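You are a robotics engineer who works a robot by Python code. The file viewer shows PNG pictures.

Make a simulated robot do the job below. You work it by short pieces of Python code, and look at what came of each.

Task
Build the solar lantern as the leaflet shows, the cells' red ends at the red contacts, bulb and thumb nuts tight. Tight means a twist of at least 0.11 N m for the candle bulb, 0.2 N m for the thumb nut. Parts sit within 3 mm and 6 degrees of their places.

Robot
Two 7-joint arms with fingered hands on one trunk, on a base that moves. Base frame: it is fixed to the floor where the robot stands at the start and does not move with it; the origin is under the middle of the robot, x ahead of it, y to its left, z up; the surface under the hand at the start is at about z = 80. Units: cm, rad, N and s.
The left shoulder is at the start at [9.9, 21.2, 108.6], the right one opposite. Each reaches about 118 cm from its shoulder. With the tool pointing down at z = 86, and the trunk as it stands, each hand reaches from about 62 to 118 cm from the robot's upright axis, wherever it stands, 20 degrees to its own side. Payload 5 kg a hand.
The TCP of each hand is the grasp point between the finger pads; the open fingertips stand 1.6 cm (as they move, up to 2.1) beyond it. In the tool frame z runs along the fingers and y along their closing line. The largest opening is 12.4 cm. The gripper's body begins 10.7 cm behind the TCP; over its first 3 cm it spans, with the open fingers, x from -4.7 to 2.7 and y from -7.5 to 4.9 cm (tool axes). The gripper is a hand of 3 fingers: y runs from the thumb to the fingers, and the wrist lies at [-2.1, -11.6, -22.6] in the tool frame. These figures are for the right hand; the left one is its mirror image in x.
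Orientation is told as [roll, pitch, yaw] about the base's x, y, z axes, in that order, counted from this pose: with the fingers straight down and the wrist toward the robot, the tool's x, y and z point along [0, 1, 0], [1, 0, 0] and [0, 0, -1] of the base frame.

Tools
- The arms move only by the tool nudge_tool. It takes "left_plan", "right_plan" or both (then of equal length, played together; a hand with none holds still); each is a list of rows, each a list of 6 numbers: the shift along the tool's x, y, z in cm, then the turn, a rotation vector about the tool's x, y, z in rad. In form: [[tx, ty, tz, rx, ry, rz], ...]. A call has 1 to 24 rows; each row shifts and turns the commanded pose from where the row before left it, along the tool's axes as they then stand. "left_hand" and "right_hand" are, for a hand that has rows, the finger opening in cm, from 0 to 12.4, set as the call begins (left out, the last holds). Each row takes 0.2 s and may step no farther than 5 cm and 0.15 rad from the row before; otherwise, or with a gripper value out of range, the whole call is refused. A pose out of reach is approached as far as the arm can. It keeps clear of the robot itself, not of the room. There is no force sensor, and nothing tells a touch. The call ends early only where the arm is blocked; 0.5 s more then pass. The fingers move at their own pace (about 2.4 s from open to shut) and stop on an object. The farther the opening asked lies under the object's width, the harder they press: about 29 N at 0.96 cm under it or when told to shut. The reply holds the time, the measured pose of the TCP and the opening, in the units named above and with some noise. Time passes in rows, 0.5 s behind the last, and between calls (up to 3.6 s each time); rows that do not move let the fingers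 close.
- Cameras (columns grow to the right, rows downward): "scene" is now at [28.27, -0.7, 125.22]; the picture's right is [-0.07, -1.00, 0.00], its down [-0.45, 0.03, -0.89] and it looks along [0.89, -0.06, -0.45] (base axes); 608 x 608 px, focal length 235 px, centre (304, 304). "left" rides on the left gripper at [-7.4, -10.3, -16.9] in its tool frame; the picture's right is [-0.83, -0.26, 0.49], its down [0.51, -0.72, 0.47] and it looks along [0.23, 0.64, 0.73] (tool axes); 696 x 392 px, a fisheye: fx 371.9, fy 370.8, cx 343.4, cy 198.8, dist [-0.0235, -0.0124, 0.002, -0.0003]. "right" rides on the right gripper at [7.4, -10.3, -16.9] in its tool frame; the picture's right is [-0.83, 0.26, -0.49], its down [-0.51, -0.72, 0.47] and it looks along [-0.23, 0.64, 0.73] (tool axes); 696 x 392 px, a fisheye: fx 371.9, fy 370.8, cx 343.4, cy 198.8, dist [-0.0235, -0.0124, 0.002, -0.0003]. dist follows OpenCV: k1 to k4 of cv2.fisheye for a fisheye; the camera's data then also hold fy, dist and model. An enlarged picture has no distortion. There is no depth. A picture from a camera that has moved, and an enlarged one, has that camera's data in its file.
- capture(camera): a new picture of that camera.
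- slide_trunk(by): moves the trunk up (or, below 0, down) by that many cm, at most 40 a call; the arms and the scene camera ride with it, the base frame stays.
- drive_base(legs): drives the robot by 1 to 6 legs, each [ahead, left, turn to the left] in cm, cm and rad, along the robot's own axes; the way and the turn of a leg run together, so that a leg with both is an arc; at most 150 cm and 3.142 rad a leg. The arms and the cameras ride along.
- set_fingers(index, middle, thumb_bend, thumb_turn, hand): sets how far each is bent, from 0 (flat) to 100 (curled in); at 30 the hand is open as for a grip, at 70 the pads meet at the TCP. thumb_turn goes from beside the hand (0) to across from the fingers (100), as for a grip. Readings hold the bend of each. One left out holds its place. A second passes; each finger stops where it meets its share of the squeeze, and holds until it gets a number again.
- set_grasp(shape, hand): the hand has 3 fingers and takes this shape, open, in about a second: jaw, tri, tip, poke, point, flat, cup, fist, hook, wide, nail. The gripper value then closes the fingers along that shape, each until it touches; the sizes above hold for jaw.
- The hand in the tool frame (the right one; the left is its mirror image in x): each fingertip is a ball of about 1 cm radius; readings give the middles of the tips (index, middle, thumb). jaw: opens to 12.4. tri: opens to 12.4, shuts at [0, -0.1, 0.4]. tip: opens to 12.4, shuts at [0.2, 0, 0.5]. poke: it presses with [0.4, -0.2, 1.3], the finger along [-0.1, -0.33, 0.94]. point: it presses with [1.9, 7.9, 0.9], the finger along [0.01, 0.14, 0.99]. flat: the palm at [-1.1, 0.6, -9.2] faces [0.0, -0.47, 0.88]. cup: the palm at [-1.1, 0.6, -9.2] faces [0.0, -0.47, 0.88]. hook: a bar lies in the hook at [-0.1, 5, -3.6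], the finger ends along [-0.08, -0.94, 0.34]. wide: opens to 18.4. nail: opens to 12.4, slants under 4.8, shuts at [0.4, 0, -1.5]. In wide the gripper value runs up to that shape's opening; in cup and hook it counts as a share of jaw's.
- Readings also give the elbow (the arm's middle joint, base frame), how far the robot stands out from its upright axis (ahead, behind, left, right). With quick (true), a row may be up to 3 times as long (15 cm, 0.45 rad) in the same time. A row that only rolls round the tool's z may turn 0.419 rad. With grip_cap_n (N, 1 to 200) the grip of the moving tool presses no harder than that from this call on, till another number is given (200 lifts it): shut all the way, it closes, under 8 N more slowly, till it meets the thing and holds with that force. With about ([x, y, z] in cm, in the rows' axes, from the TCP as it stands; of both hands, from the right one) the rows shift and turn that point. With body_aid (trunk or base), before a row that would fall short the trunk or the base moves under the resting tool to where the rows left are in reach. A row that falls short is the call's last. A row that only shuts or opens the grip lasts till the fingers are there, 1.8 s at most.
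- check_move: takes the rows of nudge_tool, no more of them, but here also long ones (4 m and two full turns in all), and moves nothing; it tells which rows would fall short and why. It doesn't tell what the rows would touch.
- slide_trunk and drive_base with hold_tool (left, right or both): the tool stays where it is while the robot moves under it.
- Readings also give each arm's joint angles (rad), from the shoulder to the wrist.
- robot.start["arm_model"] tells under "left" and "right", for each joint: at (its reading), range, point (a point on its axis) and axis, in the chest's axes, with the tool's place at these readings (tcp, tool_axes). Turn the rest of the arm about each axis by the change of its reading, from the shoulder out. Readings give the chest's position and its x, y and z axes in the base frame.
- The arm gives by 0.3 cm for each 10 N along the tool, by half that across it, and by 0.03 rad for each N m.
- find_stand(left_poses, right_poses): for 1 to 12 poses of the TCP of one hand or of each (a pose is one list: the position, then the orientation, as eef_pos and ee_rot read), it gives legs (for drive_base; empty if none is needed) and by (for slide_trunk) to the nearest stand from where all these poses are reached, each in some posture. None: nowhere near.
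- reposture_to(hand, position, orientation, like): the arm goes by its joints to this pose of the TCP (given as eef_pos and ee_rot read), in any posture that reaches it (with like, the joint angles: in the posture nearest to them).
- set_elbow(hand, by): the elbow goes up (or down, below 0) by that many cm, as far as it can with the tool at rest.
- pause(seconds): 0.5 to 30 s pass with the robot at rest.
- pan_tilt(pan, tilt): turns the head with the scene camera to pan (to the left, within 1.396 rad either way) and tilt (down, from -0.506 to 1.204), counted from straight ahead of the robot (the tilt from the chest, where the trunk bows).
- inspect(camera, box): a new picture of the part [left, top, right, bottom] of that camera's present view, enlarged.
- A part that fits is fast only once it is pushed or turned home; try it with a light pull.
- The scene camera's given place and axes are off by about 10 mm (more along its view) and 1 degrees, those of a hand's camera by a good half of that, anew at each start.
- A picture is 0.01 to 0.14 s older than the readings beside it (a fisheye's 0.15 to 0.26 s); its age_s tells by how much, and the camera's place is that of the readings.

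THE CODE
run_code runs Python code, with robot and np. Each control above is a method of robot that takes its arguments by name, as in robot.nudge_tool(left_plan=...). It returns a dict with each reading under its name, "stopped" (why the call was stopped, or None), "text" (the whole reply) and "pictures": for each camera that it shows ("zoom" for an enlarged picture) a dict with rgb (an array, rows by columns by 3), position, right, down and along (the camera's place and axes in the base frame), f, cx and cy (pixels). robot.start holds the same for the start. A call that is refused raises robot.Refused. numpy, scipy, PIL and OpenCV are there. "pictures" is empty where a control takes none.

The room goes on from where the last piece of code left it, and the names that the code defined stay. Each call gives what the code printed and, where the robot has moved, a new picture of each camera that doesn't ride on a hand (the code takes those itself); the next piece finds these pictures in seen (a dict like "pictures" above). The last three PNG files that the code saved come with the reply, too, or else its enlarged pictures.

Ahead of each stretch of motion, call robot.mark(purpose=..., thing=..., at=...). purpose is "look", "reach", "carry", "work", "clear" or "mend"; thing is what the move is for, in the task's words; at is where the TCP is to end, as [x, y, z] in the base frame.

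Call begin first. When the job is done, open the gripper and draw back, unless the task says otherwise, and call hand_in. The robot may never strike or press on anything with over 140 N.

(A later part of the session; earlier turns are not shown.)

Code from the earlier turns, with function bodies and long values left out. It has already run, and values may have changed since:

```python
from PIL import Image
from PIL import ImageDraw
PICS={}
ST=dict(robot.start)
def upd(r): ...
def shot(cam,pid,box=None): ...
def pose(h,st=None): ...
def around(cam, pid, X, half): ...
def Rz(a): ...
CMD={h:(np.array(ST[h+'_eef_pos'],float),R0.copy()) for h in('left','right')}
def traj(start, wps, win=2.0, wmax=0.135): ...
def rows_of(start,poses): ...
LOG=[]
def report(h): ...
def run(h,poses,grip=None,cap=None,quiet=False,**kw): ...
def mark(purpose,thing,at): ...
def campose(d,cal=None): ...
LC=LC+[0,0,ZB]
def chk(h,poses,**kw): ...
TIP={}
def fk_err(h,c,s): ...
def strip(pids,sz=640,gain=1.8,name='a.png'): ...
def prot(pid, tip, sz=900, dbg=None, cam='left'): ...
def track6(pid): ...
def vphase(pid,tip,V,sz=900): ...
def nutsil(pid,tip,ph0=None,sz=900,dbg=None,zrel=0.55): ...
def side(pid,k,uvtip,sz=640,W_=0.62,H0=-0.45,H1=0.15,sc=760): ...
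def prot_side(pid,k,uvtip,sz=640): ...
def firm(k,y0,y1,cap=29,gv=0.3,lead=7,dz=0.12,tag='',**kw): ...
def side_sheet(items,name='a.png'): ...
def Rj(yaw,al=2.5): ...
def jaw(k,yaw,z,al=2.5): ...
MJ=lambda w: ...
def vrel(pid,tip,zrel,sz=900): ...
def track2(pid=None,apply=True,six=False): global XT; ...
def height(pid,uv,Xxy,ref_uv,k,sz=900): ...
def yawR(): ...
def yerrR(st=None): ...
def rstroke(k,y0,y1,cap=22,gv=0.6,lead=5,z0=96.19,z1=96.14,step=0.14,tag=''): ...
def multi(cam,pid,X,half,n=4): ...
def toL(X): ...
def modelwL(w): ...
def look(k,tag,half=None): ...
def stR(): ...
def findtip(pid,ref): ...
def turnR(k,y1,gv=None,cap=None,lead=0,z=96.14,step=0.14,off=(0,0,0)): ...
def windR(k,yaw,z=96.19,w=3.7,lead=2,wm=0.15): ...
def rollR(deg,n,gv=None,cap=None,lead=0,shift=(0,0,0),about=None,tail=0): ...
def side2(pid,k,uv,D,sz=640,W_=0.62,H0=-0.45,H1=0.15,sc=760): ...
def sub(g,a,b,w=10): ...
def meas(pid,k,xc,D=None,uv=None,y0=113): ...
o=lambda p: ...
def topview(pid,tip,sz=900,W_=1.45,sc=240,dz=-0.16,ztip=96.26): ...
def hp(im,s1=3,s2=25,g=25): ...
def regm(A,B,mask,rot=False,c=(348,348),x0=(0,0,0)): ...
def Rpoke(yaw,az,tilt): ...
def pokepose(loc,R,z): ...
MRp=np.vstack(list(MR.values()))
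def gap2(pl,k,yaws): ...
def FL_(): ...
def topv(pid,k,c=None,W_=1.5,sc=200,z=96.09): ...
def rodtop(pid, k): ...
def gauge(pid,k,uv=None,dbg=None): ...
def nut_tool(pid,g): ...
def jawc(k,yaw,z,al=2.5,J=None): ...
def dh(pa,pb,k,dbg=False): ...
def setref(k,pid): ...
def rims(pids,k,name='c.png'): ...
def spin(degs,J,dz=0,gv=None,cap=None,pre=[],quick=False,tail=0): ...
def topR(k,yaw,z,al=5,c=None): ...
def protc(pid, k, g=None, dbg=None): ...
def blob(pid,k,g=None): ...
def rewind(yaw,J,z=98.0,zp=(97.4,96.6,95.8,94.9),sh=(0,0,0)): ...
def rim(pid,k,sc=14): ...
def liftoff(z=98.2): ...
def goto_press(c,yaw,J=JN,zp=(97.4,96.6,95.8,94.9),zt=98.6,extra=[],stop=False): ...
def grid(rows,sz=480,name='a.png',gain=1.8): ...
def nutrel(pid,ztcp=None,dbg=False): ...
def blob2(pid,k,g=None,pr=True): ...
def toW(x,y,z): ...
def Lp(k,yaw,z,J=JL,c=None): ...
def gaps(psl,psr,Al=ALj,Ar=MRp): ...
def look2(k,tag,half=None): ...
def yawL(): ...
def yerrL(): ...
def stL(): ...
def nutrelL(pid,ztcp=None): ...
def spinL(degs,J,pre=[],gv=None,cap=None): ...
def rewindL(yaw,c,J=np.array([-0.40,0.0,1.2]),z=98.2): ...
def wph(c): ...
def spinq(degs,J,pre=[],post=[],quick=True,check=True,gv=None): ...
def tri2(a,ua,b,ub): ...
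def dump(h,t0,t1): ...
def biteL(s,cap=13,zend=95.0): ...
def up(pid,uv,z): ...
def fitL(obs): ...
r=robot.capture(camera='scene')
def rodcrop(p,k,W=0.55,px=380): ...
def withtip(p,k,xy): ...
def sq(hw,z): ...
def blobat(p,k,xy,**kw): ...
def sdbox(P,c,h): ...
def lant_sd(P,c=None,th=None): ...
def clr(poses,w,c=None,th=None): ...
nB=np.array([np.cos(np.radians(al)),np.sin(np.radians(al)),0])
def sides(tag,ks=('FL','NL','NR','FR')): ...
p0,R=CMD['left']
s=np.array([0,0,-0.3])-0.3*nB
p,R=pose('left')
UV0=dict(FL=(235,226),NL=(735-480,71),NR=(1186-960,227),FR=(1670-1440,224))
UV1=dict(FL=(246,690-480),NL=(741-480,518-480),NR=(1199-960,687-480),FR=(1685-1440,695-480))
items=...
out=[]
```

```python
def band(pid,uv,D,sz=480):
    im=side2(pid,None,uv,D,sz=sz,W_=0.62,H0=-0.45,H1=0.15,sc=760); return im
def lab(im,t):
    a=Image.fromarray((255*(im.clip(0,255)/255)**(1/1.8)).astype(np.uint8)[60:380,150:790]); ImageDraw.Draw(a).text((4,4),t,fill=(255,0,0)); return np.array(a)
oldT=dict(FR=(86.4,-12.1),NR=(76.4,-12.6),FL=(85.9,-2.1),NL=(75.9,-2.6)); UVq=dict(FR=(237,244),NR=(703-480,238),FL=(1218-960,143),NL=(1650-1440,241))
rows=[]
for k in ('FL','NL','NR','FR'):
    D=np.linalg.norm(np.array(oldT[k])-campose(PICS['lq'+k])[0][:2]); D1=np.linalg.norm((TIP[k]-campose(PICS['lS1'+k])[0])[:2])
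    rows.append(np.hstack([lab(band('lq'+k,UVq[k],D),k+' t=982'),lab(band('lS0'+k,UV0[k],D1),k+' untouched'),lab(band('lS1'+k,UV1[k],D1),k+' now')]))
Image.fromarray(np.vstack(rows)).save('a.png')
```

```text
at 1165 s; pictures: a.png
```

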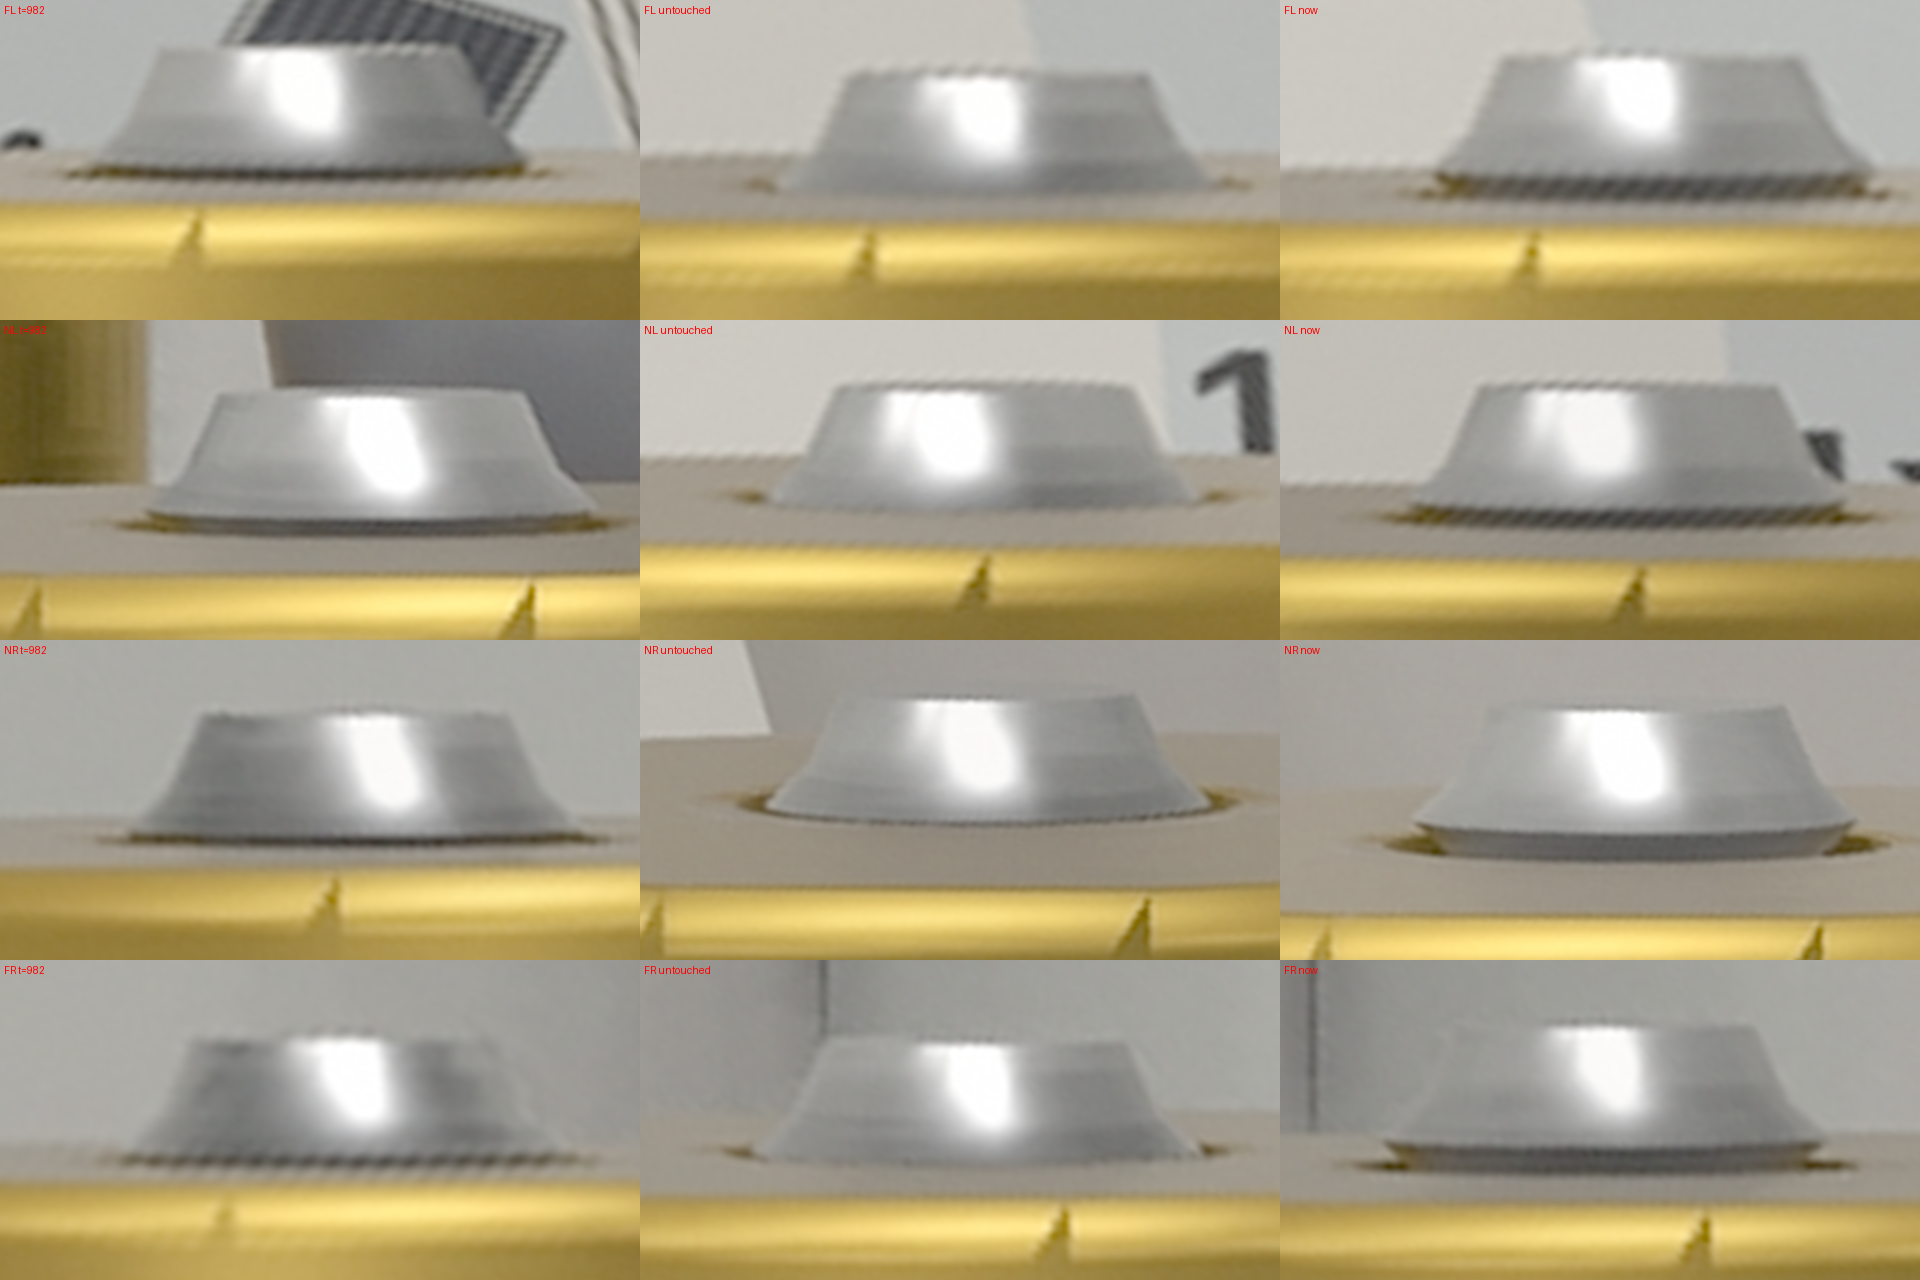

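```python
JN=(0.40,0.02,1.2); J=np.array(JN); R=Rj(66,5); c=TIP['NL'][:2]; pe=np.r_[c-(R@J)[:2],98.2]
ps=traj(CMD['right'],[(np.r_[pe[:2]+np.array([-0.5,-3.0]),100.6],R,2.8),(pe,R,1.3)],win=2); print(len(ps))
print(gaps([pose('left')],ps,np.vstack(list(modelwL(13.5).values()))[::3],MRp))
r=chk('right',ps+[(np.r_[c-(Rj(y,5)@J)[:2],97.0],Rj(y,5)) for y in (66,45,25,5,-12,-25)]); assert 'every row' in r['text']
mark('reach','thumb nut',pe); run('right',ps,grip=1.0,cap=22,quiet=True); stR(); print(ST['right_eef_pos'],ST['chest position'])
def lookS(k,tag):
    around('left','l'+tag,np.array([*TIP[k][:2],95.8]),dict(FL=36,NL=44)[k]); around('right','r'+tag,np.array([*TIP[k][:2],96.2]),70); around('scene','s'+tag,np.array([*TIP[k][:2],96.5]),25)
lookS('NL','O0'); nutrel('rO0'); strip(['lO0','rO0','sO0'],640,name='a.png')
```

```text
15
[25.8, 24.4, 22.6, 21.0, 19.7, 18.4, 16.6, 14.9, 13.1, 11.6, 10.6, 9.6, 8.6, 7.9, 7.7]
right hand would fall short: row 20, 21 (row 20: joint 2 at its end (1 is at the shoulder); short by 0.1 cm and 0.07 rad; another posture of the arm reaches the last pose; with body_aid the robot looks for a place from which the rows are in reach)
right fingertips at the last pose, as now bent (base frame): [[94.2, -8.4, 96.9], [93.5, -10.7, 97.0], [81.2, -3.3, 96.0]]
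Traceback (most recent call last):
  File "code589", line 4, in <module>
    r=chk('right',ps+[(np.r_[c-(Rj(y,5)@J)[:2],97.0],Rj(y,5)) for y in (66,45,25,5,-12,-25)]); assert 'every row' in r['text']
                                                                                                      ^^^^^^^^^^^^^^^^^^^^^^^^
AssertionError
at 1165 s; pictures: scene
```

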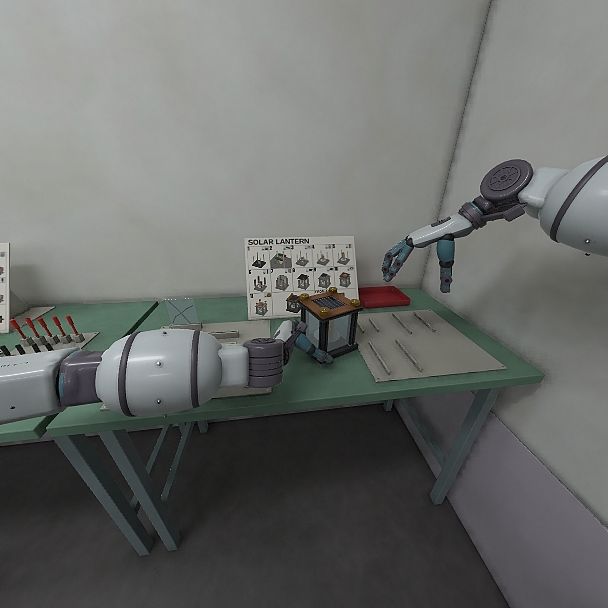

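```python
around('scene','sA',np.array([*LC[:2],90]),60)
shot('left','lA'); shot('right','rA')
a=np.array(Image.fromarray(PICS['sA']['rgb']).resize((784,784),Image.BICUBIC))
b=np.vstack([(255*(PICS[p]['rgb']/255.)**(1/1.5)).astype(np.uint8) for p in('lA','rA')])
Image.fromarray(np.hstack([a,b])).save('a.png')
print(JN)
```

```text
(0.4, 0.02, 1.2)
at 1165 s; pictures: a.png
```

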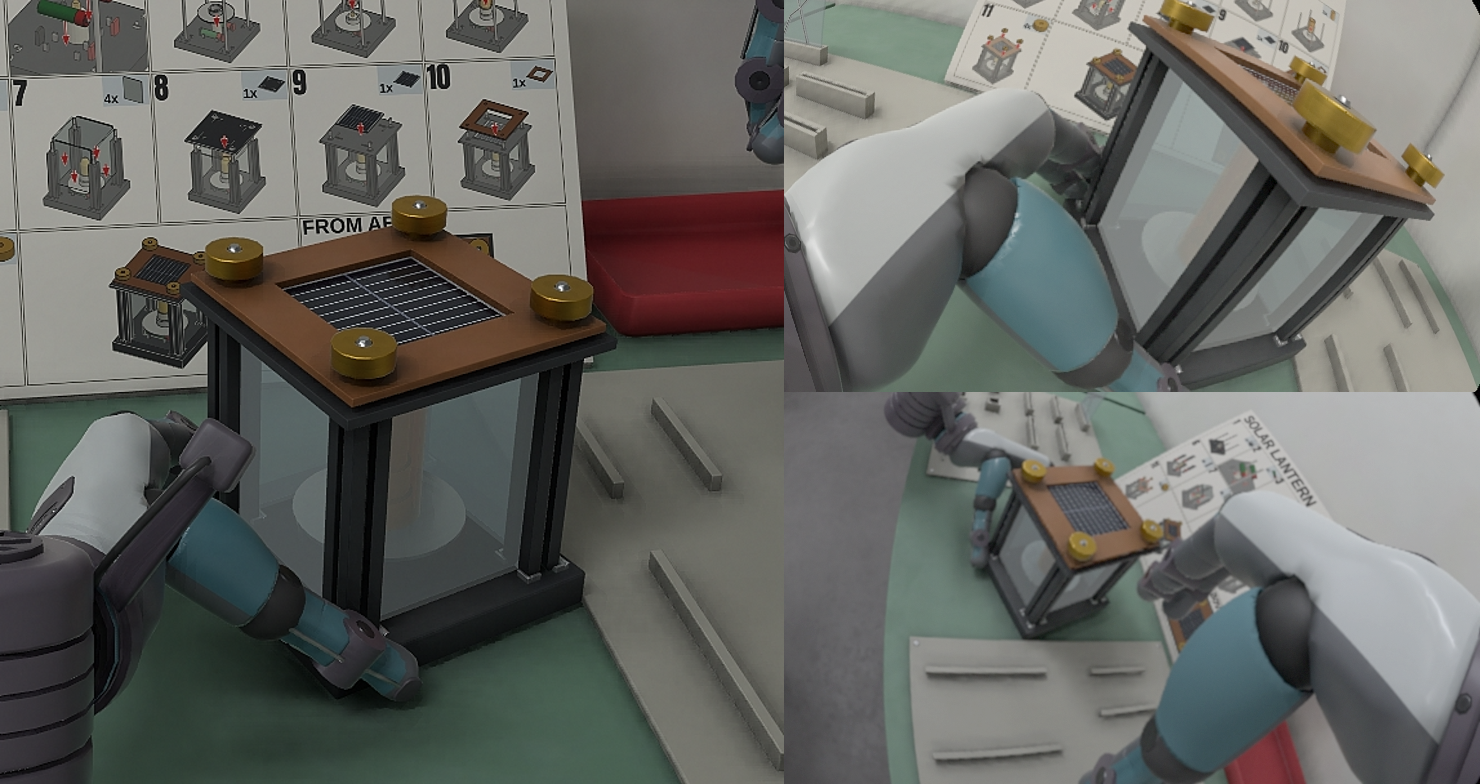

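```python
def lookS(k,tag):
    around('left','l'+tag,np.array([*TIP[k][:2],95.8]),44 if k=='NL' else 36); around('right','r'+tag,np.array([*TIP[k][:2],96.2]),70); around('scene','s'+tag,np.array([*TIP[k][:2],96.0]),25)
J=np.array([0.38,0.02,1.2])
def hover(c,yaw,z): 
    R=Rj(yaw,5); return np.r_[np.array(c[:2])-(R@J)[:2],z],R
for y0 in (66,75):
    pe,R=hover(TIP['NL'],y0,98.2)
    ps=traj(CMD['right'],[(np.r_[pe[:2]+np.array([-1.5,-7]),100.5],R,2.6),(pe,R,1.6)],win=2)
    st=[hover(TIP['NL'],y0,z_) for z_ in (97,95.3)]
    Rm=R; 
    for a in range(8):
        Rm=Rz(np.radians(-8.4))@Rm; st.append((np.r_[TIP['NL'][:2]-(Rm@J)[:2],95.3],Rm))
    print(y0,len(ps)); r=robot.check_move(right_plan=rows_of(CMD['right'],ps[-12:]+st)); print(r['text'][:600])
    print(gaps([CMD['left']],ps+st))
```

```text
66 15
every row is in reach
right fingertips at the last pose, as now bent (base frame): [[94.7, -5.7, 95.2], [95.0, -8.0, 95.2], [80.8, -6.2, 94.3]]
[25.6, 24.2, 22.5, 21.0, 19.5, 18.1, 16.4, 14.6, 12.9, 11.5, 10.5, 9.5, 8.5, 7.9, 7.7, 6.7, 5.4, 5.7, 5.9, 6.2, 6.4, 6.1, 5.7, 5.4, 5.1]
75 15
every row is in reach
right fingertips at the last pose, as now bent (base frame): [[94.5, -4.7, 95.2], [95.2, -6.9, 95.2], [80.9, -7.4, 94.3]]
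[25.6, 24.2, 22.4, 20.8, 19.3, 18.0, 16.3, 14.5, 12.8, 11.4, 10.3, 9.3, 8.3, 7.7, 7.4, 6.5, 5.2, 5.4, 5.7, 5.9, 6.2, 6.5, 6.1, 5.8, 5.4]
at 1165 s; pictures: scene
```

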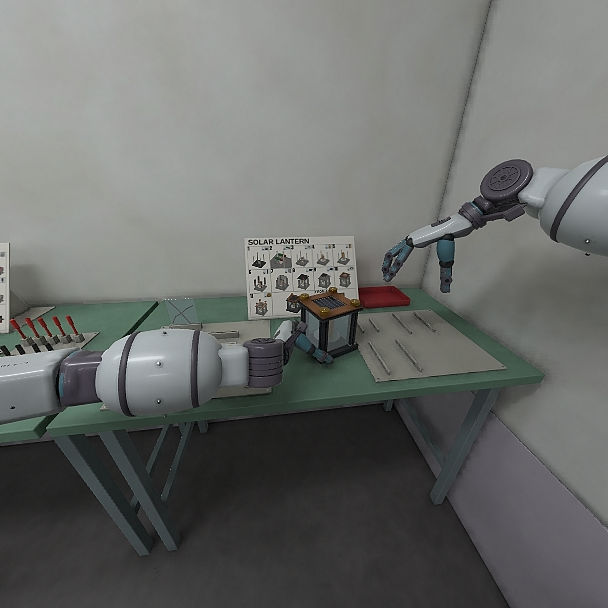

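```python
pe,R=hover(TIP['NL'],75,98.2)
ps=traj(CMD['right'],[(np.r_[pe[:2]+np.array([-1.5,-7]),100.5],R,2.6),(pe,R,1.6)],win=2)
mark('reach','thumb nut',pe); run('right',ps,grip=1.0,cap=22); stR()
lookS('NL','N0'); nutrel('rN0'); strip(['lN0','rN0','sN0'],sz=520)
```

```text
right t 1168.8 pos [88.23 -6.14 98.01] err [-0.184  0.035 -0.19 ] rot err(deg) [-0.542  0.028 -0.181] w 1.0 stopped None
  t 1168.8 yaw 75.0 w 1.0 tips [[0.83, 1.41, 0.52], [-1.57, 1.46, 0.53], [-0.03, -1.61, 0.33]] err tool [ 0.15 -0.1   0.12] rot [-0.52 -0.02 -0.11] yerr [-0.11 -0.18]
  rN0 z 98.09 nut in tool [0.07 0.19 2.02]  tips mid [ 0.4  -0.1   0.43]  nut-mid [-0.33  0.29] world [88.44 -5.94] rms 0.011 n 63
at 1169 s; pictures: scene, a.png
```

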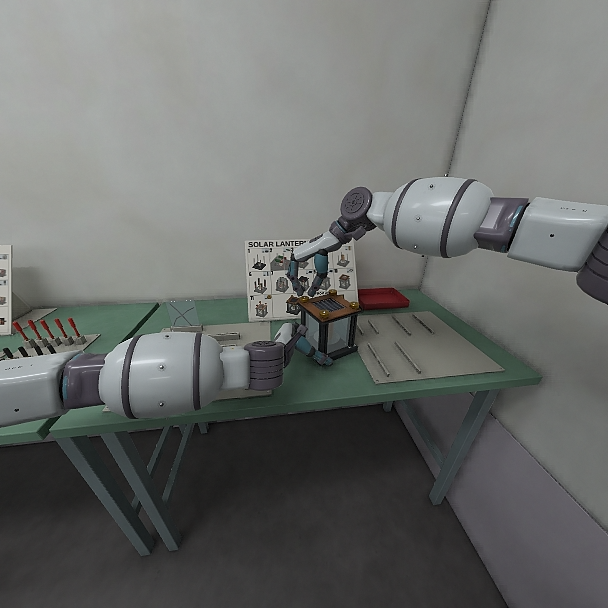

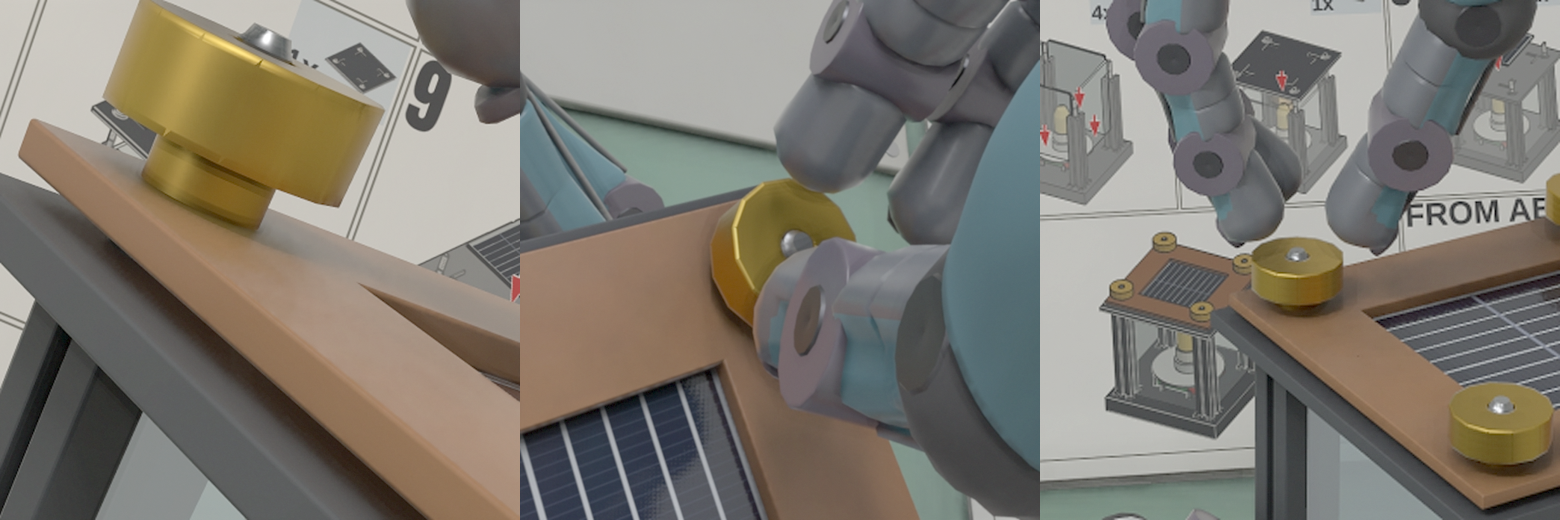

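```python
p,R=CMD['right']; sh=(R@np.array([-0.28,0.29,0]))[:2]; print(sh)
q=p[:2]+sh
ps=[(np.r_[q,z_],R) for z_ in (97.8,97.1,96.5)]
mark('reach','thumb nut',[*q,97.2]); run('right',ps); stR()
lookS('NL','N1'); nutrel('rN1'); strip(['lN1','rN1','sN1'],sz=520)
```

```text
[0.345 0.207]
right t 1170.0 pos [88.53 -6.1  97.15] err [-0.229 -0.132  0.65 ] rot err(deg) [-0.546 -0.208 -0.2  ] w 1.08 stopped None
  t 1170.0 yaw 75.0 w 1.08 tips [[0.83, 1.41, 0.52], [-1.57, 1.46, 0.53], [-0.07, -1.48, 0.34]] err tool [ 0.11 -0.12 -0.76] rot [-0.46 -0.24 -0.32] yerr [-0.32 -0.2 ]
  rN1 z 97.21 nut in tool [ 0.38 -0.02  1.12]  tips mid [ 0.38 -0.04  0.43]  nut-mid [0.   0.02] world [88.31 -5.91] rms 0.013 n 65
at 1170 s; pictures: scene, a.png
```

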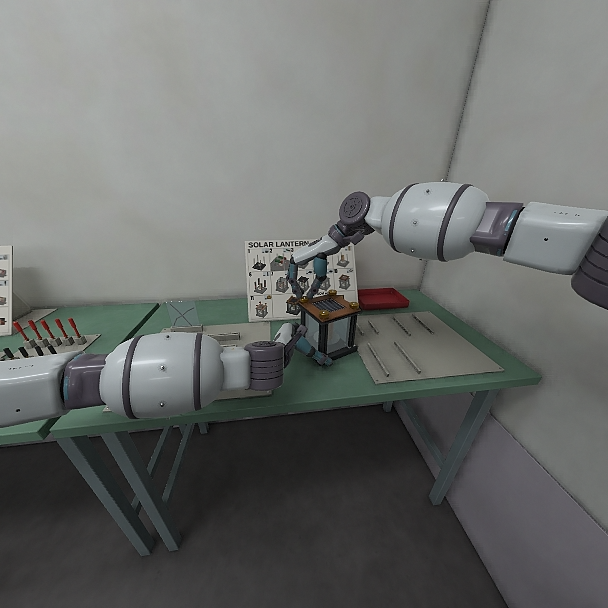

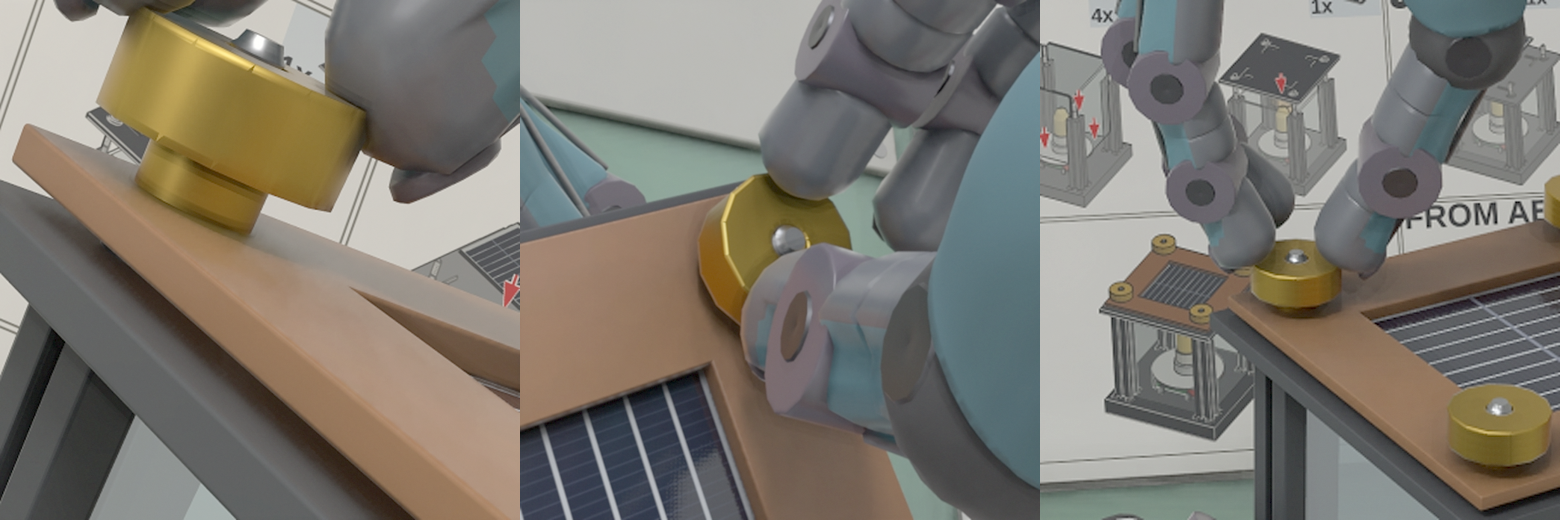

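```python
p,R=CMD['right']
ps=[(p+np.array([0.25*f,0,(95.3-p[2])*f]),R) for f in (0.25,0.5,0.75,1.0,1.0)]
mark('work','thumb nut',[*p[:2],97.1]); run('right',ps,grip=0.0,cap=22); stR()
t=np.array(ST['right_fingertips']); print('tip dist',np.linalg.norm((t[0]-t[2])[:2]))
lookS('NL','N2'); nutrel('rN2'); strip(['lN2','rN2','sN2'],sz=520)
```

```text
right t 1171.3 pos [88.83 -5.83 97.13] err [-0.179  0.138  1.83 ] rot err(deg) [ 0.273 -0.25   0.099] w 0.0 stopped None
  t 1171.3 yaw 75.0 w 0.0 tips [[0.96, 0.79, 0.48], [-1.5, 0.01, 0.21], [-0.09, -0.97, 0.42]] err tool [ 0.25  0.11 -1.96] rot [ 0.31 -0.22  0.02] yerr [0.02 0.1 ]
tip dist 2.049414550548522
  rN2 z 97.20 nut in tool [ 0.42 -0.24  1.09]  tips mid [ 0.44 -0.09  0.45]  nut-mid [-0.02 -0.15] world [88.3  -5.85] rms 0.010 n 59
at 1171 s; pictures: scene, a.png
```

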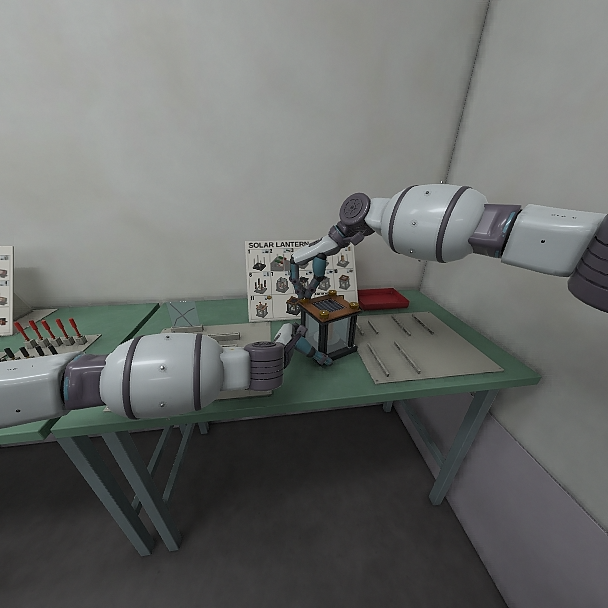

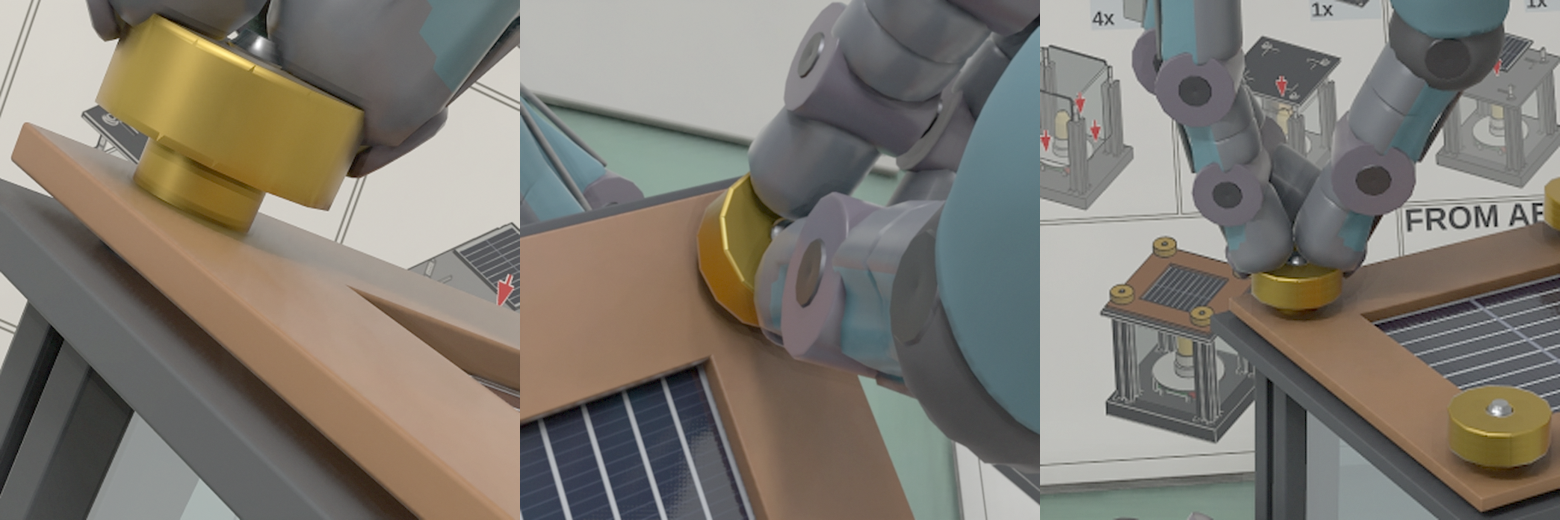

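```python
rows=[l for l in LOG if l[0]=='right']
for h,c,s in rows[-95:]:
    t=np.array(s['right_fingertips']); 
    yw=np.degrees(s['right_ee_rot'][2])
    if s['right_eef_pos'][2]<97.8: print('%.1f'%s['time_s'],'pos',np.round(s['right_eef_pos'],1),'cz %.1f'%c[0][2],'yaw %.0f'%yw,'d %.2f'%np.linalg.norm((t[0]-t[2])[:2]),'i',t[0][:2],'m',t[1][:2],'t',t[2][:2],s['right_bend'][:3],'ye %.2f'%fk_err('right',c,s)[1][2])
```

```text
] t [-0.02 -1.89] [67.0, 65.0, 64.0] ye -0.47
494.1 pos [76.  -6.3 96.6] cz 96.7 yaw -15 d 3.40 i [0.79 1.41] m [-1.58  1.67] t [-0.02 -1.89] [67.0, 65.0, 64.0] ye -0.34
499.5 pos [ 84.1 -18.7  87.9] cz 87.9 yaw 14 d 14.35 i [0.87 7.11] m [-1.7   7.22] t [ 0.03 -7.22] [30.0, 30.0, 30.0] ye -0.19
500.8 pos [ 83.2 -15.5  86. ] cz 85.9 yaw 13 d 14.66 i [0.97 7.34] m [-1.7   7.22] t [ 0.04 -7.29] [29.0, 30.0, 30.0] ye -0.33
505.9 pos [ 83.5 -15.4  86. ] cz 85.9 yaw 13 d 13.79 i [0.8  6.99] m [-1.43  6.53] t [ 0.   -6.78] [31.0, 34.0, 34.0] ye -0.59
522.1 pos [ 83.4 -15.6  86.1] cz 85.9 yaw 13 d 13.77 i [0.75 6.81] m [-1.6   6.38] t [-0.06 -6.94] [32.0, 35.0, 32.0] ye -0.23
641.6 pos [ 81.9 -13.8  82.3] cz 82.3 yaw 9 d 17.49 i [0.9  8.72] m [-1.51  8.68] t [ 0.02 -8.75] [24.0, 24.0, 0.0] ye -0.10
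642.9 pos [ 81.9 -14.   82.4] cz 82.3 yaw 9 d 15.25 i [0.78 7.52] m [-1.51  7.42] t [ 0.19 -7.72] [29.0, 29.0, 19.0] ye -0.08
911.5 pos [ 81.7 -12.2  82.1] cz 82.2 yaw 7 d 16.88 i [0.88 8.28] m [-1.47  8.41] t [ 0.11 -8.58] [25.0, 25.0, 0.0] ye -0.05
912.8 pos [ 81.8 -12.2  82.1] cz 82.2 yaw 7 d 15.19 i [0.8  7.54] m [-1.57  7.41] t [ 0.1  -7.63] [29.0, 29.0, 38.0] ye -0.30
935.1 pos [ 81.2 -11.1  82.1] cz 82.1 yaw 8 d 16.57 i [0.81 8.27] m [-1.53  8.26] t [ 0.04 -8.28] [26.0, 26.0, 0.0] ye -0.34
937.2 pos [ 81.2 -11.4  82.2] cz 82.1 yaw 8 d 15.46 i [0.77 7.77] m [-1.59  7.48] t [ 0.09 -7.68] [29.0, 29.0, 38.0] ye -0.14
975.1 pos [ 86.1 -11.   96.4] cz 96.4 yaw 80 d 5.81 i [0.83 2.77] m [-1.49  2.68] t [-0.1  -2.97] [59.0, 59.0, 58.0] ye -0.39
979.2 pos [ 86.7 -10.6  96.2] cz 96.1 yaw -15 d 1.54 i [0.81 0.9 ] m [-1.65  1.59] t [ 0.33 -0.56] [71.0, 65.0, 67.0] ye -0.06
981.9 pos [ 86.1 -11.9  96.4] cz 96.3 yaw 30 d 6.25 i [0.8  3.07] m [-1.6   3.18] t [ 0.14 -3.15] [56.0, 56.0, 55.0] ye -0.06
990.2 pos [ 85.7 -12.4  96.3] cz 96.1 yaw 44 d 2.87 i [1.02 1.24] m [-1.63  1.22] t [-0.01 -1.44] [70.0, 69.0, 65.0] ye 0.09
992.6 pos [ 85.8 -12.5  96.3] cz 96.1 yaw 32 d 2.91 i [0.91 1.17] m [-1.5   1.27] t [-0.14 -1.54] [70.0, 68.0, 66.0] ye -0.01
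995.0 pos [ 86.1 -12.6  96.1] cz 96.2 yaw 62 d 5.74 i [0.86 2.79] m [-1.49  2.77] t [ 0.02 -2.89] [58.0, 58.0, 58.0] ye -0.31
997.0 pos [ 86.1 -13.1  96.2] cz 96.1 yaw 38 d 3.27 i [0.88 1.2 ] m [-1.52  0.95] t [-0.79 -1.61] [68.0, 70.0, 66.0] ye -0.01
999.1 pos [ 85.8 -13.   96.2] cz 96.2 yaw 70 d 5.78 i [0.77 2.69] m [-1.61  2.81] t [-0.01 -3.04] [58.0, 58.0, 59.0] ye -0.20
1008.6 pos [ 85.5 -13.4  96.2] cz 96.1 yaw 70 d 5.78 i [0.77 2.69] m [-1.61  2.81] t [-0.01 -3.04] [58.0, 58.0, 59.0] ye -0.24
1011.3 pos [ 85.7 -13.1  97.4] cz 96.1 yaw 24 d 2.08 i [0.79 0.71] m [-1.65  1.21] t [-0.09 -1.17] [71.0, 69.0, 68.0] ye -0.14
1012.2 pos [ 85.9 -13.2  97.3] cz 96.1 yaw 9 d 2.07 i [0.79 0.71] m [-1.59  1.18] t [-0.01 -1.2 ] [71.0, 69.0, 68.0] ye -0.12
1014.7 pos [ 85.4 -13.4  96.2] cz 96.1 yaw 70 d 5.73 i [0.9  2.78] m [-1.52  2.81] t [ 0.04 -2.89] [58.0, 58.0, 59.0] ye 0.34
1015.8 pos [ 85.2 -13.7  97.2] cz 96.0 yaw 70 d 2.17 i [0.89 1.2 ] m [-1.62  1.48] t [ 0.15 -0.84] [70.0, 67.0, 65.0] ye -0.21
1016.9 pos [ 85.9 -13.8  97.1] cz 95.3 yaw 70 d 1.96 i [0.87 0.93] m [-1.62  0.8 ] t [-0.18 -0.73] [70.0, 71.0, 68.0] ye 0.02
1017.9 pos [ 85.9 -13.8  97.2] cz 94.8 yaw 56 d 1.79 i [0.87 0.93] m [-1.62  0.8 ] t [-0.1  -0.58] [70.0, 71.0, 68.0] ye -0.09
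1018.6 pos [ 85.6 -13.9  97.1] cz 94.8 yaw 40 d 1.79 i [0.87 0.93] m [-1.62  0.8 ] t [-0.1  -0.58] [70.0, 71.0, 68.0] ye 0.09
1019.4 pos [ 85.7 -13.8  97.1] cz 94.8 yaw 24 d 1.79 i [0.87 0.93] m [-1.62  0.8 ] t [-0.1  -0.58] [70.0, 71.0, 68.0] ye 0.18
1020.5 pos [ 85.4 -13.7  97. ] cz 94.8 yaw 6 d 1.82 i [0.87 0.93] m [-1.6   0.88] t [-0.02 -0.66] [70.0, 71.0, 68.0] ye 0.31
1022.0 pos [ 85.4 -13.4  97.1] cz 94.8 yaw -12 d 1.87 i [0.81 1.14] m [-1.61  0.76] t [-0.13 -0.48] [70.0, 71.0, 69.0] ye 0.20
1039.3 pos [ 76.  -13.3  97.5] cz 96.0 yaw 52 d 1.92 i [0.91 0.36] m [-1.49  0.58] t [-0.35 -1.09] [71.0, 71.0, 70.0] ye -0.12
1043.7 pos [ 75.8 -13.   97.1] cz 95.5 yaw 52 d 2.02 i [0.87 1.13] m [-1.46  1.58] t [ 0.09 -0.73] [69.0, 67.0, 71.0] ye -0.11
1044.7 pos [ 75.8 -13.2  97.1] cz 94.9 yaw 38 d 1.83 i [0.78 0.98] m [-1.46  1.58] t [ 0.15 -0.74] [69.0, 66.0, 72.0] ye -0.13
1045.4 pos [ 75.7 -13.1  97.1] cz 94.9 yaw 24 d 1.83 i [0.78 0.98] m [-1.46  1.58] t [ 0.15 -0.74] [69.0, 66.0, 72.0] ye 0.11
1046.2 pos [ 75.6 -13.   97.1] cz 94.9 yaw 10 d 2.02 i [0.9  1.14] m [-1.46  1.58] t [ 0.15 -0.74] [70.0, 66.0, 72.0] ye 0.27
1047.3 pos [ 75.6 -13.   97. ] cz 94.9 yaw -4 d 2.02 i [0.9  1.14] m [-1.46  1.58] t [ 0.15 -0.74] [69.0, 66.0, 72.0] ye 0.31
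1051.3 pos [ 75.9 -13.   97. ] cz 94.9 yaw 60 d 1.97 i [0.72 1.04] m [-1.46  1.58] t [ 0.13 -0.84] [69.0, 66.0, 71.0] ye -0.15
1052.2 pos [ 75.9 -13.1  97.1] cz 94.9 yaw 45 d 1.93 i [0.86 1.03] m [-1.46  1.58] t [ 0.03 -0.71] [69.0, 66.0, 72.0] ye 0.01
1053.1 pos [ 75.8 -13.1  97. ] cz 94.9 yaw 31 d 1.80 i [0.82 1.05] m [-1.46  1.58] t [ 0.13 -0.61] [69.0, 66.0, 72.0] ye 0.52
1054.2 pos [ 75.6 -13.1  97.1] cz 94.9 yaw 20 d 1.95 i [0.92 1.11] m [-1.46  1.58] t [ 0.11 -0.66] [69.0, 67.0, 72.0] ye 0.36
1058.2 pos [ 76.1 -13.   97. ] cz 94.9 yaw 62 d 1.96 i [0.84 0.99] m [-1.46  1.58] t [ 0.05 -0.8 ] [69.0, 67.0, 72.0] ye 0.14
1059.7 pos [ 75.7 -12.9  96.9] cz 94.9 yaw 24 d 1.85 i [0.84 0.99] m [-1.46  1.58] t [-0.08 -0.62] [70.0, 67.0, 73.0] ye 0.31
1060.6 pos [ 75.5 -13.2  97. ] cz 94.9 yaw 10 d 1.82 i [0.83 1.04] m [-1.46  1.58] t [ 0.01 -0.58] [68.0, 66.0, 71.0] ye 0.46
1064.6 pos [ 86.  -13.6  97.1] cz 94.9 yaw 62 d 2.24 i [0.89 1.13] m [-1.46  1.58] t [-0.01 -0.92] [68.0, 66.0, 71.0] ye 0.01
1065.5 pos [ 85.9 -13.5  97.1] cz 94.9 yaw 53 d 2.25 i [0.88 1.29] m [-1.46  1.58] t [ 0.   -0.78] [67.0, 66.0, 71.0] ye -0.08
1066.3 pos [ 85.7 -13.4  97.1] cz 94.9 yaw 44 d 2.25 i [0.88 1.29] m [-1.46  1.58] t [ 0.   -0.78] [67.0, 66.0, 71.0] ye -0.36
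1067.3 pos [ 85.6 -13.4  97.1] cz 94.9 yaw 35 d 2.25 i [0.88 1.29] m [-1.46  1.58] t [ 0.   -0.78] [66.0, 66.0, 72.0] ye 0.16
1068.0 pos [ 85.6 -13.5  97.1] cz 94.9 yaw 26 d 2.30 i [0.95 1.31] m [-1.46  1.58] t [ 0.   -0.78] [66.0, 66.0, 72.0] ye -0.06
1068.8 pos [ 85.6 -13.5  97.1] cz 94.9 yaw 17 d 2.17 i [0.85 1.22] m [-1.46  1.58] t [ 0.   -0.78] [66.0, 66.0, 71.0] ye 0.10
1069.9 pos [ 85.5 -13.2  97.1] cz 94.9 yaw 8 d 2.07 i [0.85 1.22] m [-1.46  1.58] t [ 0.14 -0.72] [67.0, 66.0, 72.0] ye 0.05
1074.6 pos [ 85.9 -13.8  97.3] cz 94.9 yaw 62 d 1.87 i [0.8  0.71] m [-1.46  1.58] t [-0.01 -0.98] [71.0, 66.0, 72.0] ye -0.22
1075.7 pos [ 86.1 -13.4  97.5] cz 97.7 yaw 62 d 1.98 i [0.73 0.86] m [-1.46  1.58] t [-0.01 -0.98] [71.0, 66.0, 70.0] ye -0.15
1076.8 pos [ 85.8 -13.5  97. ] cz 95.0 yaw 62 d 1.93 i [0.91 0.97] m [-1.54  1.71] t [-0.01 -0.73] [70.0, 65.0, 71.0] ye -0.18
1080.5 pos [ 87.2 -13.4  97.6] cz 95.0 yaw 36 d 1.75 i [0.76 0.84] m [-1.57  1.66] t [ 0.03 -0.75] [71.0, 66.0, 71.0] ye 16.46
1084.0 pos [ 87.  -13.9  97.7] cz 98.1 yaw 66 d 3.23 i [0.81 1.49] m [-1.67  1.52] t [-0.02 -1.63] [67.0, 67.0, 67.0] ye 0.13
1084.9 pos [ 87.  -14.   97.2] cz 96.5 yaw 66 d 3.47 i [0.81 1.49] m [-1.67  1.52] t [-0.14 -1.85] [67.0, 67.0, 66.0] ye -0.13
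1086.0 pos [ 87.  -14.   97.3] cz 95.5 yaw 66 d 1.95 i [0.79 0.9 ] m [-1.52  0.49] t [-0.14 -0.81] [69.0, 71.0, 70.0] ye -0.14
1087.7 pos [ 86.8 -14.5  97.3] cz 95.3 yaw 24 d 1.80 i [0.95 1.3 ] m [-1.56  0.03] t [ 0.47 -0.44] [65.0, 72.0, 70.0] ye 0.38
1089.0 pos [ 86.4 -14.2  97.4] cz 95.3 yaw -5 d 1.86 i [0.87 1.18] m [-1.48  0.07] t [ 0.28 -0.58] [65.0, 72.0, 70.0] ye 0.76
1099.4 pos [ 82.1 -13.8  95.7] cz 94.9 yaw 14 d 0.62 i [0.51 0.14] m [-1.32 -0.49] t [ 0.86 -0.37] [71.0, 93.0, 100.0] ye -0.09
1150.2 pos [ 78.2 -29.5  95.9] cz 95.8 yaw 14 d 0.49 i [ 0.52 -0.01] m [-1.32 -0.49] t [ 0.78 -0.43] [71.0, 93.0, 100.0] ye -0.03
1170.0 pos [88.5 -6.1 97.2] cz 96.5 yaw 75 d 3.03 i [0.83 1.41] m [-1.57  1.46] t [-0.07 -1.48] [66.0, 67.0, 67.0] ye -0.32
1171.3 pos [88.8 -5.8 97.1] cz 95.3 yaw 75 d 2.05 i [0.96 0.79] m [-1.5   0.01] t [-0.09 -0.97] [70.0, 72.0, 70.0] ye 0.02
at 1171 s; pictures: none, as the robot has not moved
```

```python
spin([8.4,8.4],J,dz=-0.15)
t=np.array(ST['right_fingertips']); print('tip dist',np.linalg.norm((t[0]-t[2])[:2]))
lookS('NL','N3'); nutrel('rN3'); grid([['lN2','rN2','sN2'],['lN3','rN3','sN3']],sz=520)
```

```text
took 0.9 rows 2 stopped None z 97.12 cmd 95.15
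  t 1172.2 yaw 58.2 w 0.0 tips [[1.0, 0.66, 0.45], [-1.52, 0.1, 0.21], [-0.41, -0.96, 0.24]] err tool [ 0.27 -0.03 -1.96] rot [ 0.5  -0.14  0.48] yerr [0.48 0.42]
tip dist 2.147673159491453
  rN3 z 97.10 nut in tool [ 0.33 -0.29  0.99]  tips mid [ 0.3  -0.15  0.34]  nut-mid [ 0.03 -0.14] world [88.25 -5.88] rms 0.012 n 57
at 1172 s; pictures: scene, a.png
```

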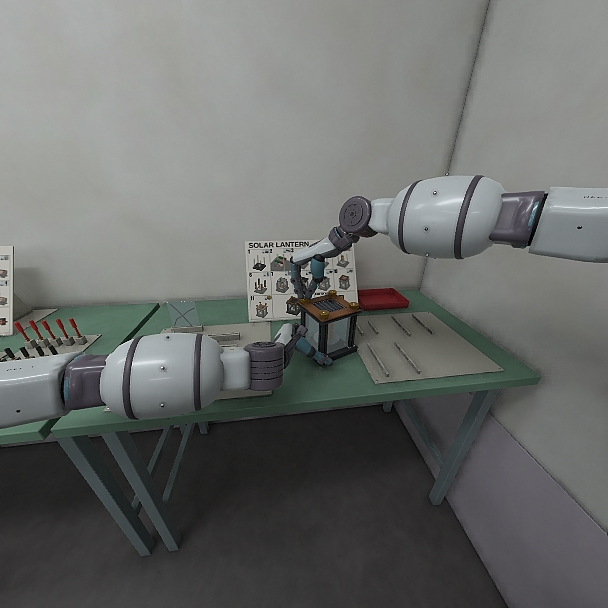

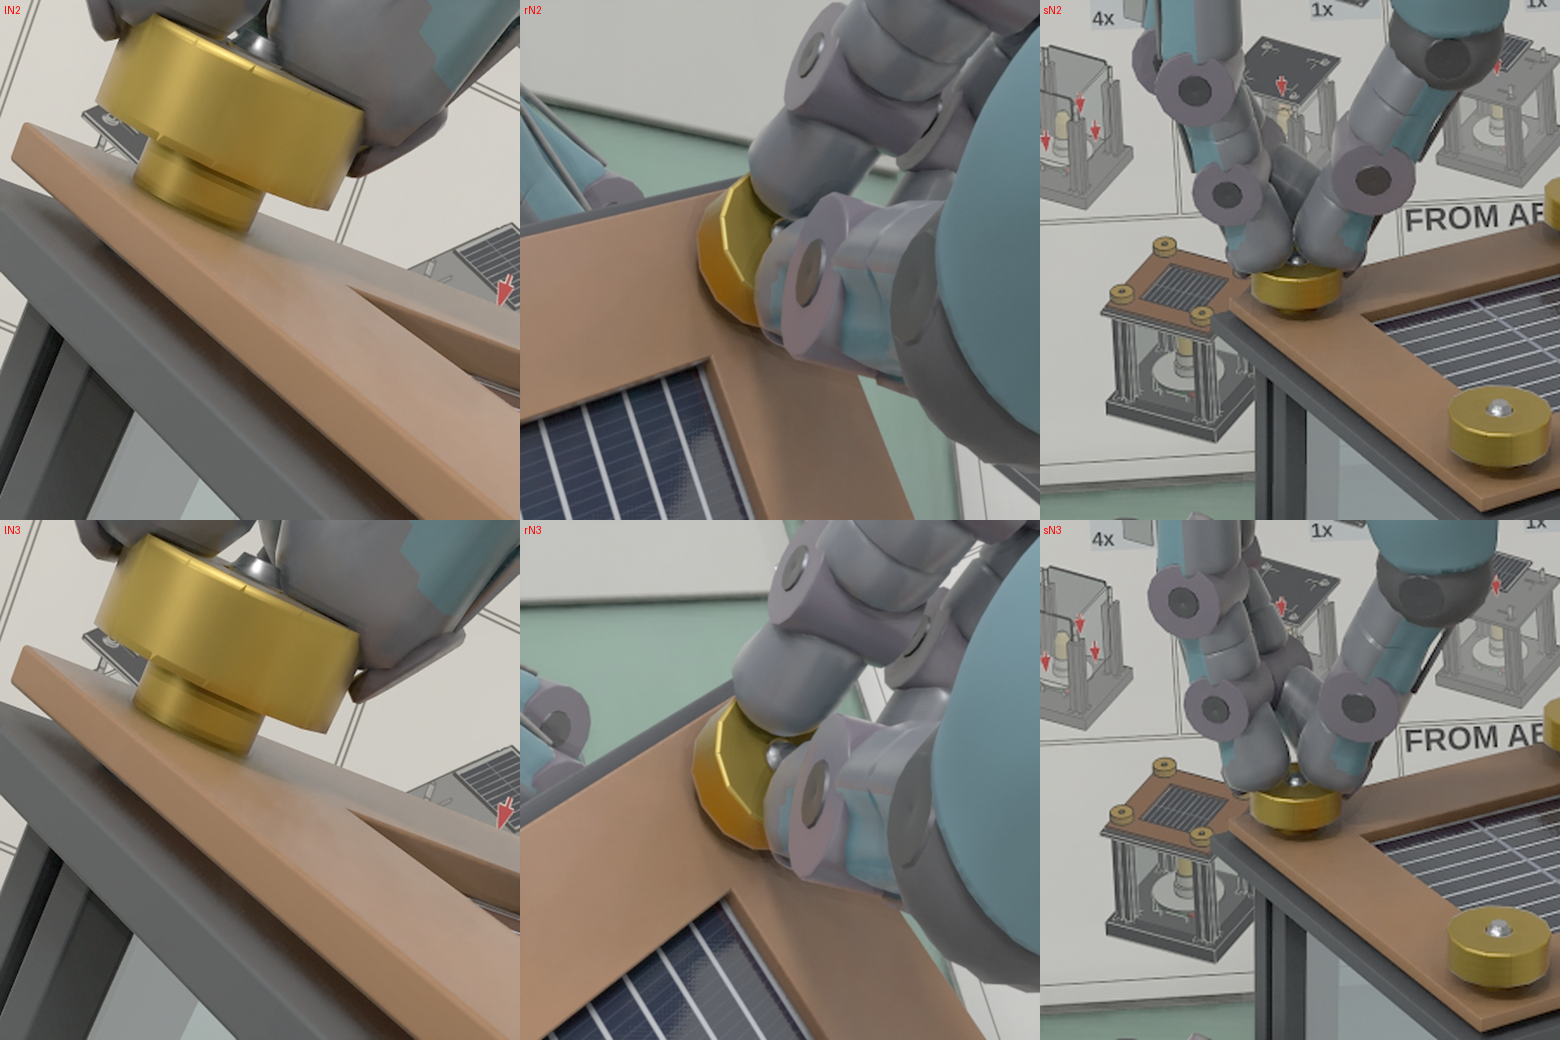

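```python
spin([8.4,8.4],J,dz=-0.1)
t=np.array(ST['right_fingertips']); print('tip dist',np.linalg.norm((t[0]-t[2])[:2]))
lookS('NL','N4'); nutrel('rN4'); grid([['lN3','rN3','sN3'],['lN4','rN4','sN4']],sz=520)
```

```text
took 0.8 rows 2 stopped None z 97.11 cmd 95.05
  t 1173.0 yaw 41.4 w 0.0 tips [[1.0, 0.66, 0.45], [-1.54, 0.17, 0.18], [-0.51, -0.99, 0.31]] err tool [ 0.31  0.01 -2.07] rot [ 0.3  -0.68  0.57] yerr [0.57 0.57]
tip dist 2.236649279614486
  rN4 z 97.18 nut in tool [ 0.23 -0.29  1.07]  tips mid [ 0.24 -0.16  0.38]  nut-mid [-0.02 -0.13] world [88.36 -5.9 ] rms 0.009 n 51
at 1173 s; pictures: scene, a.png
```

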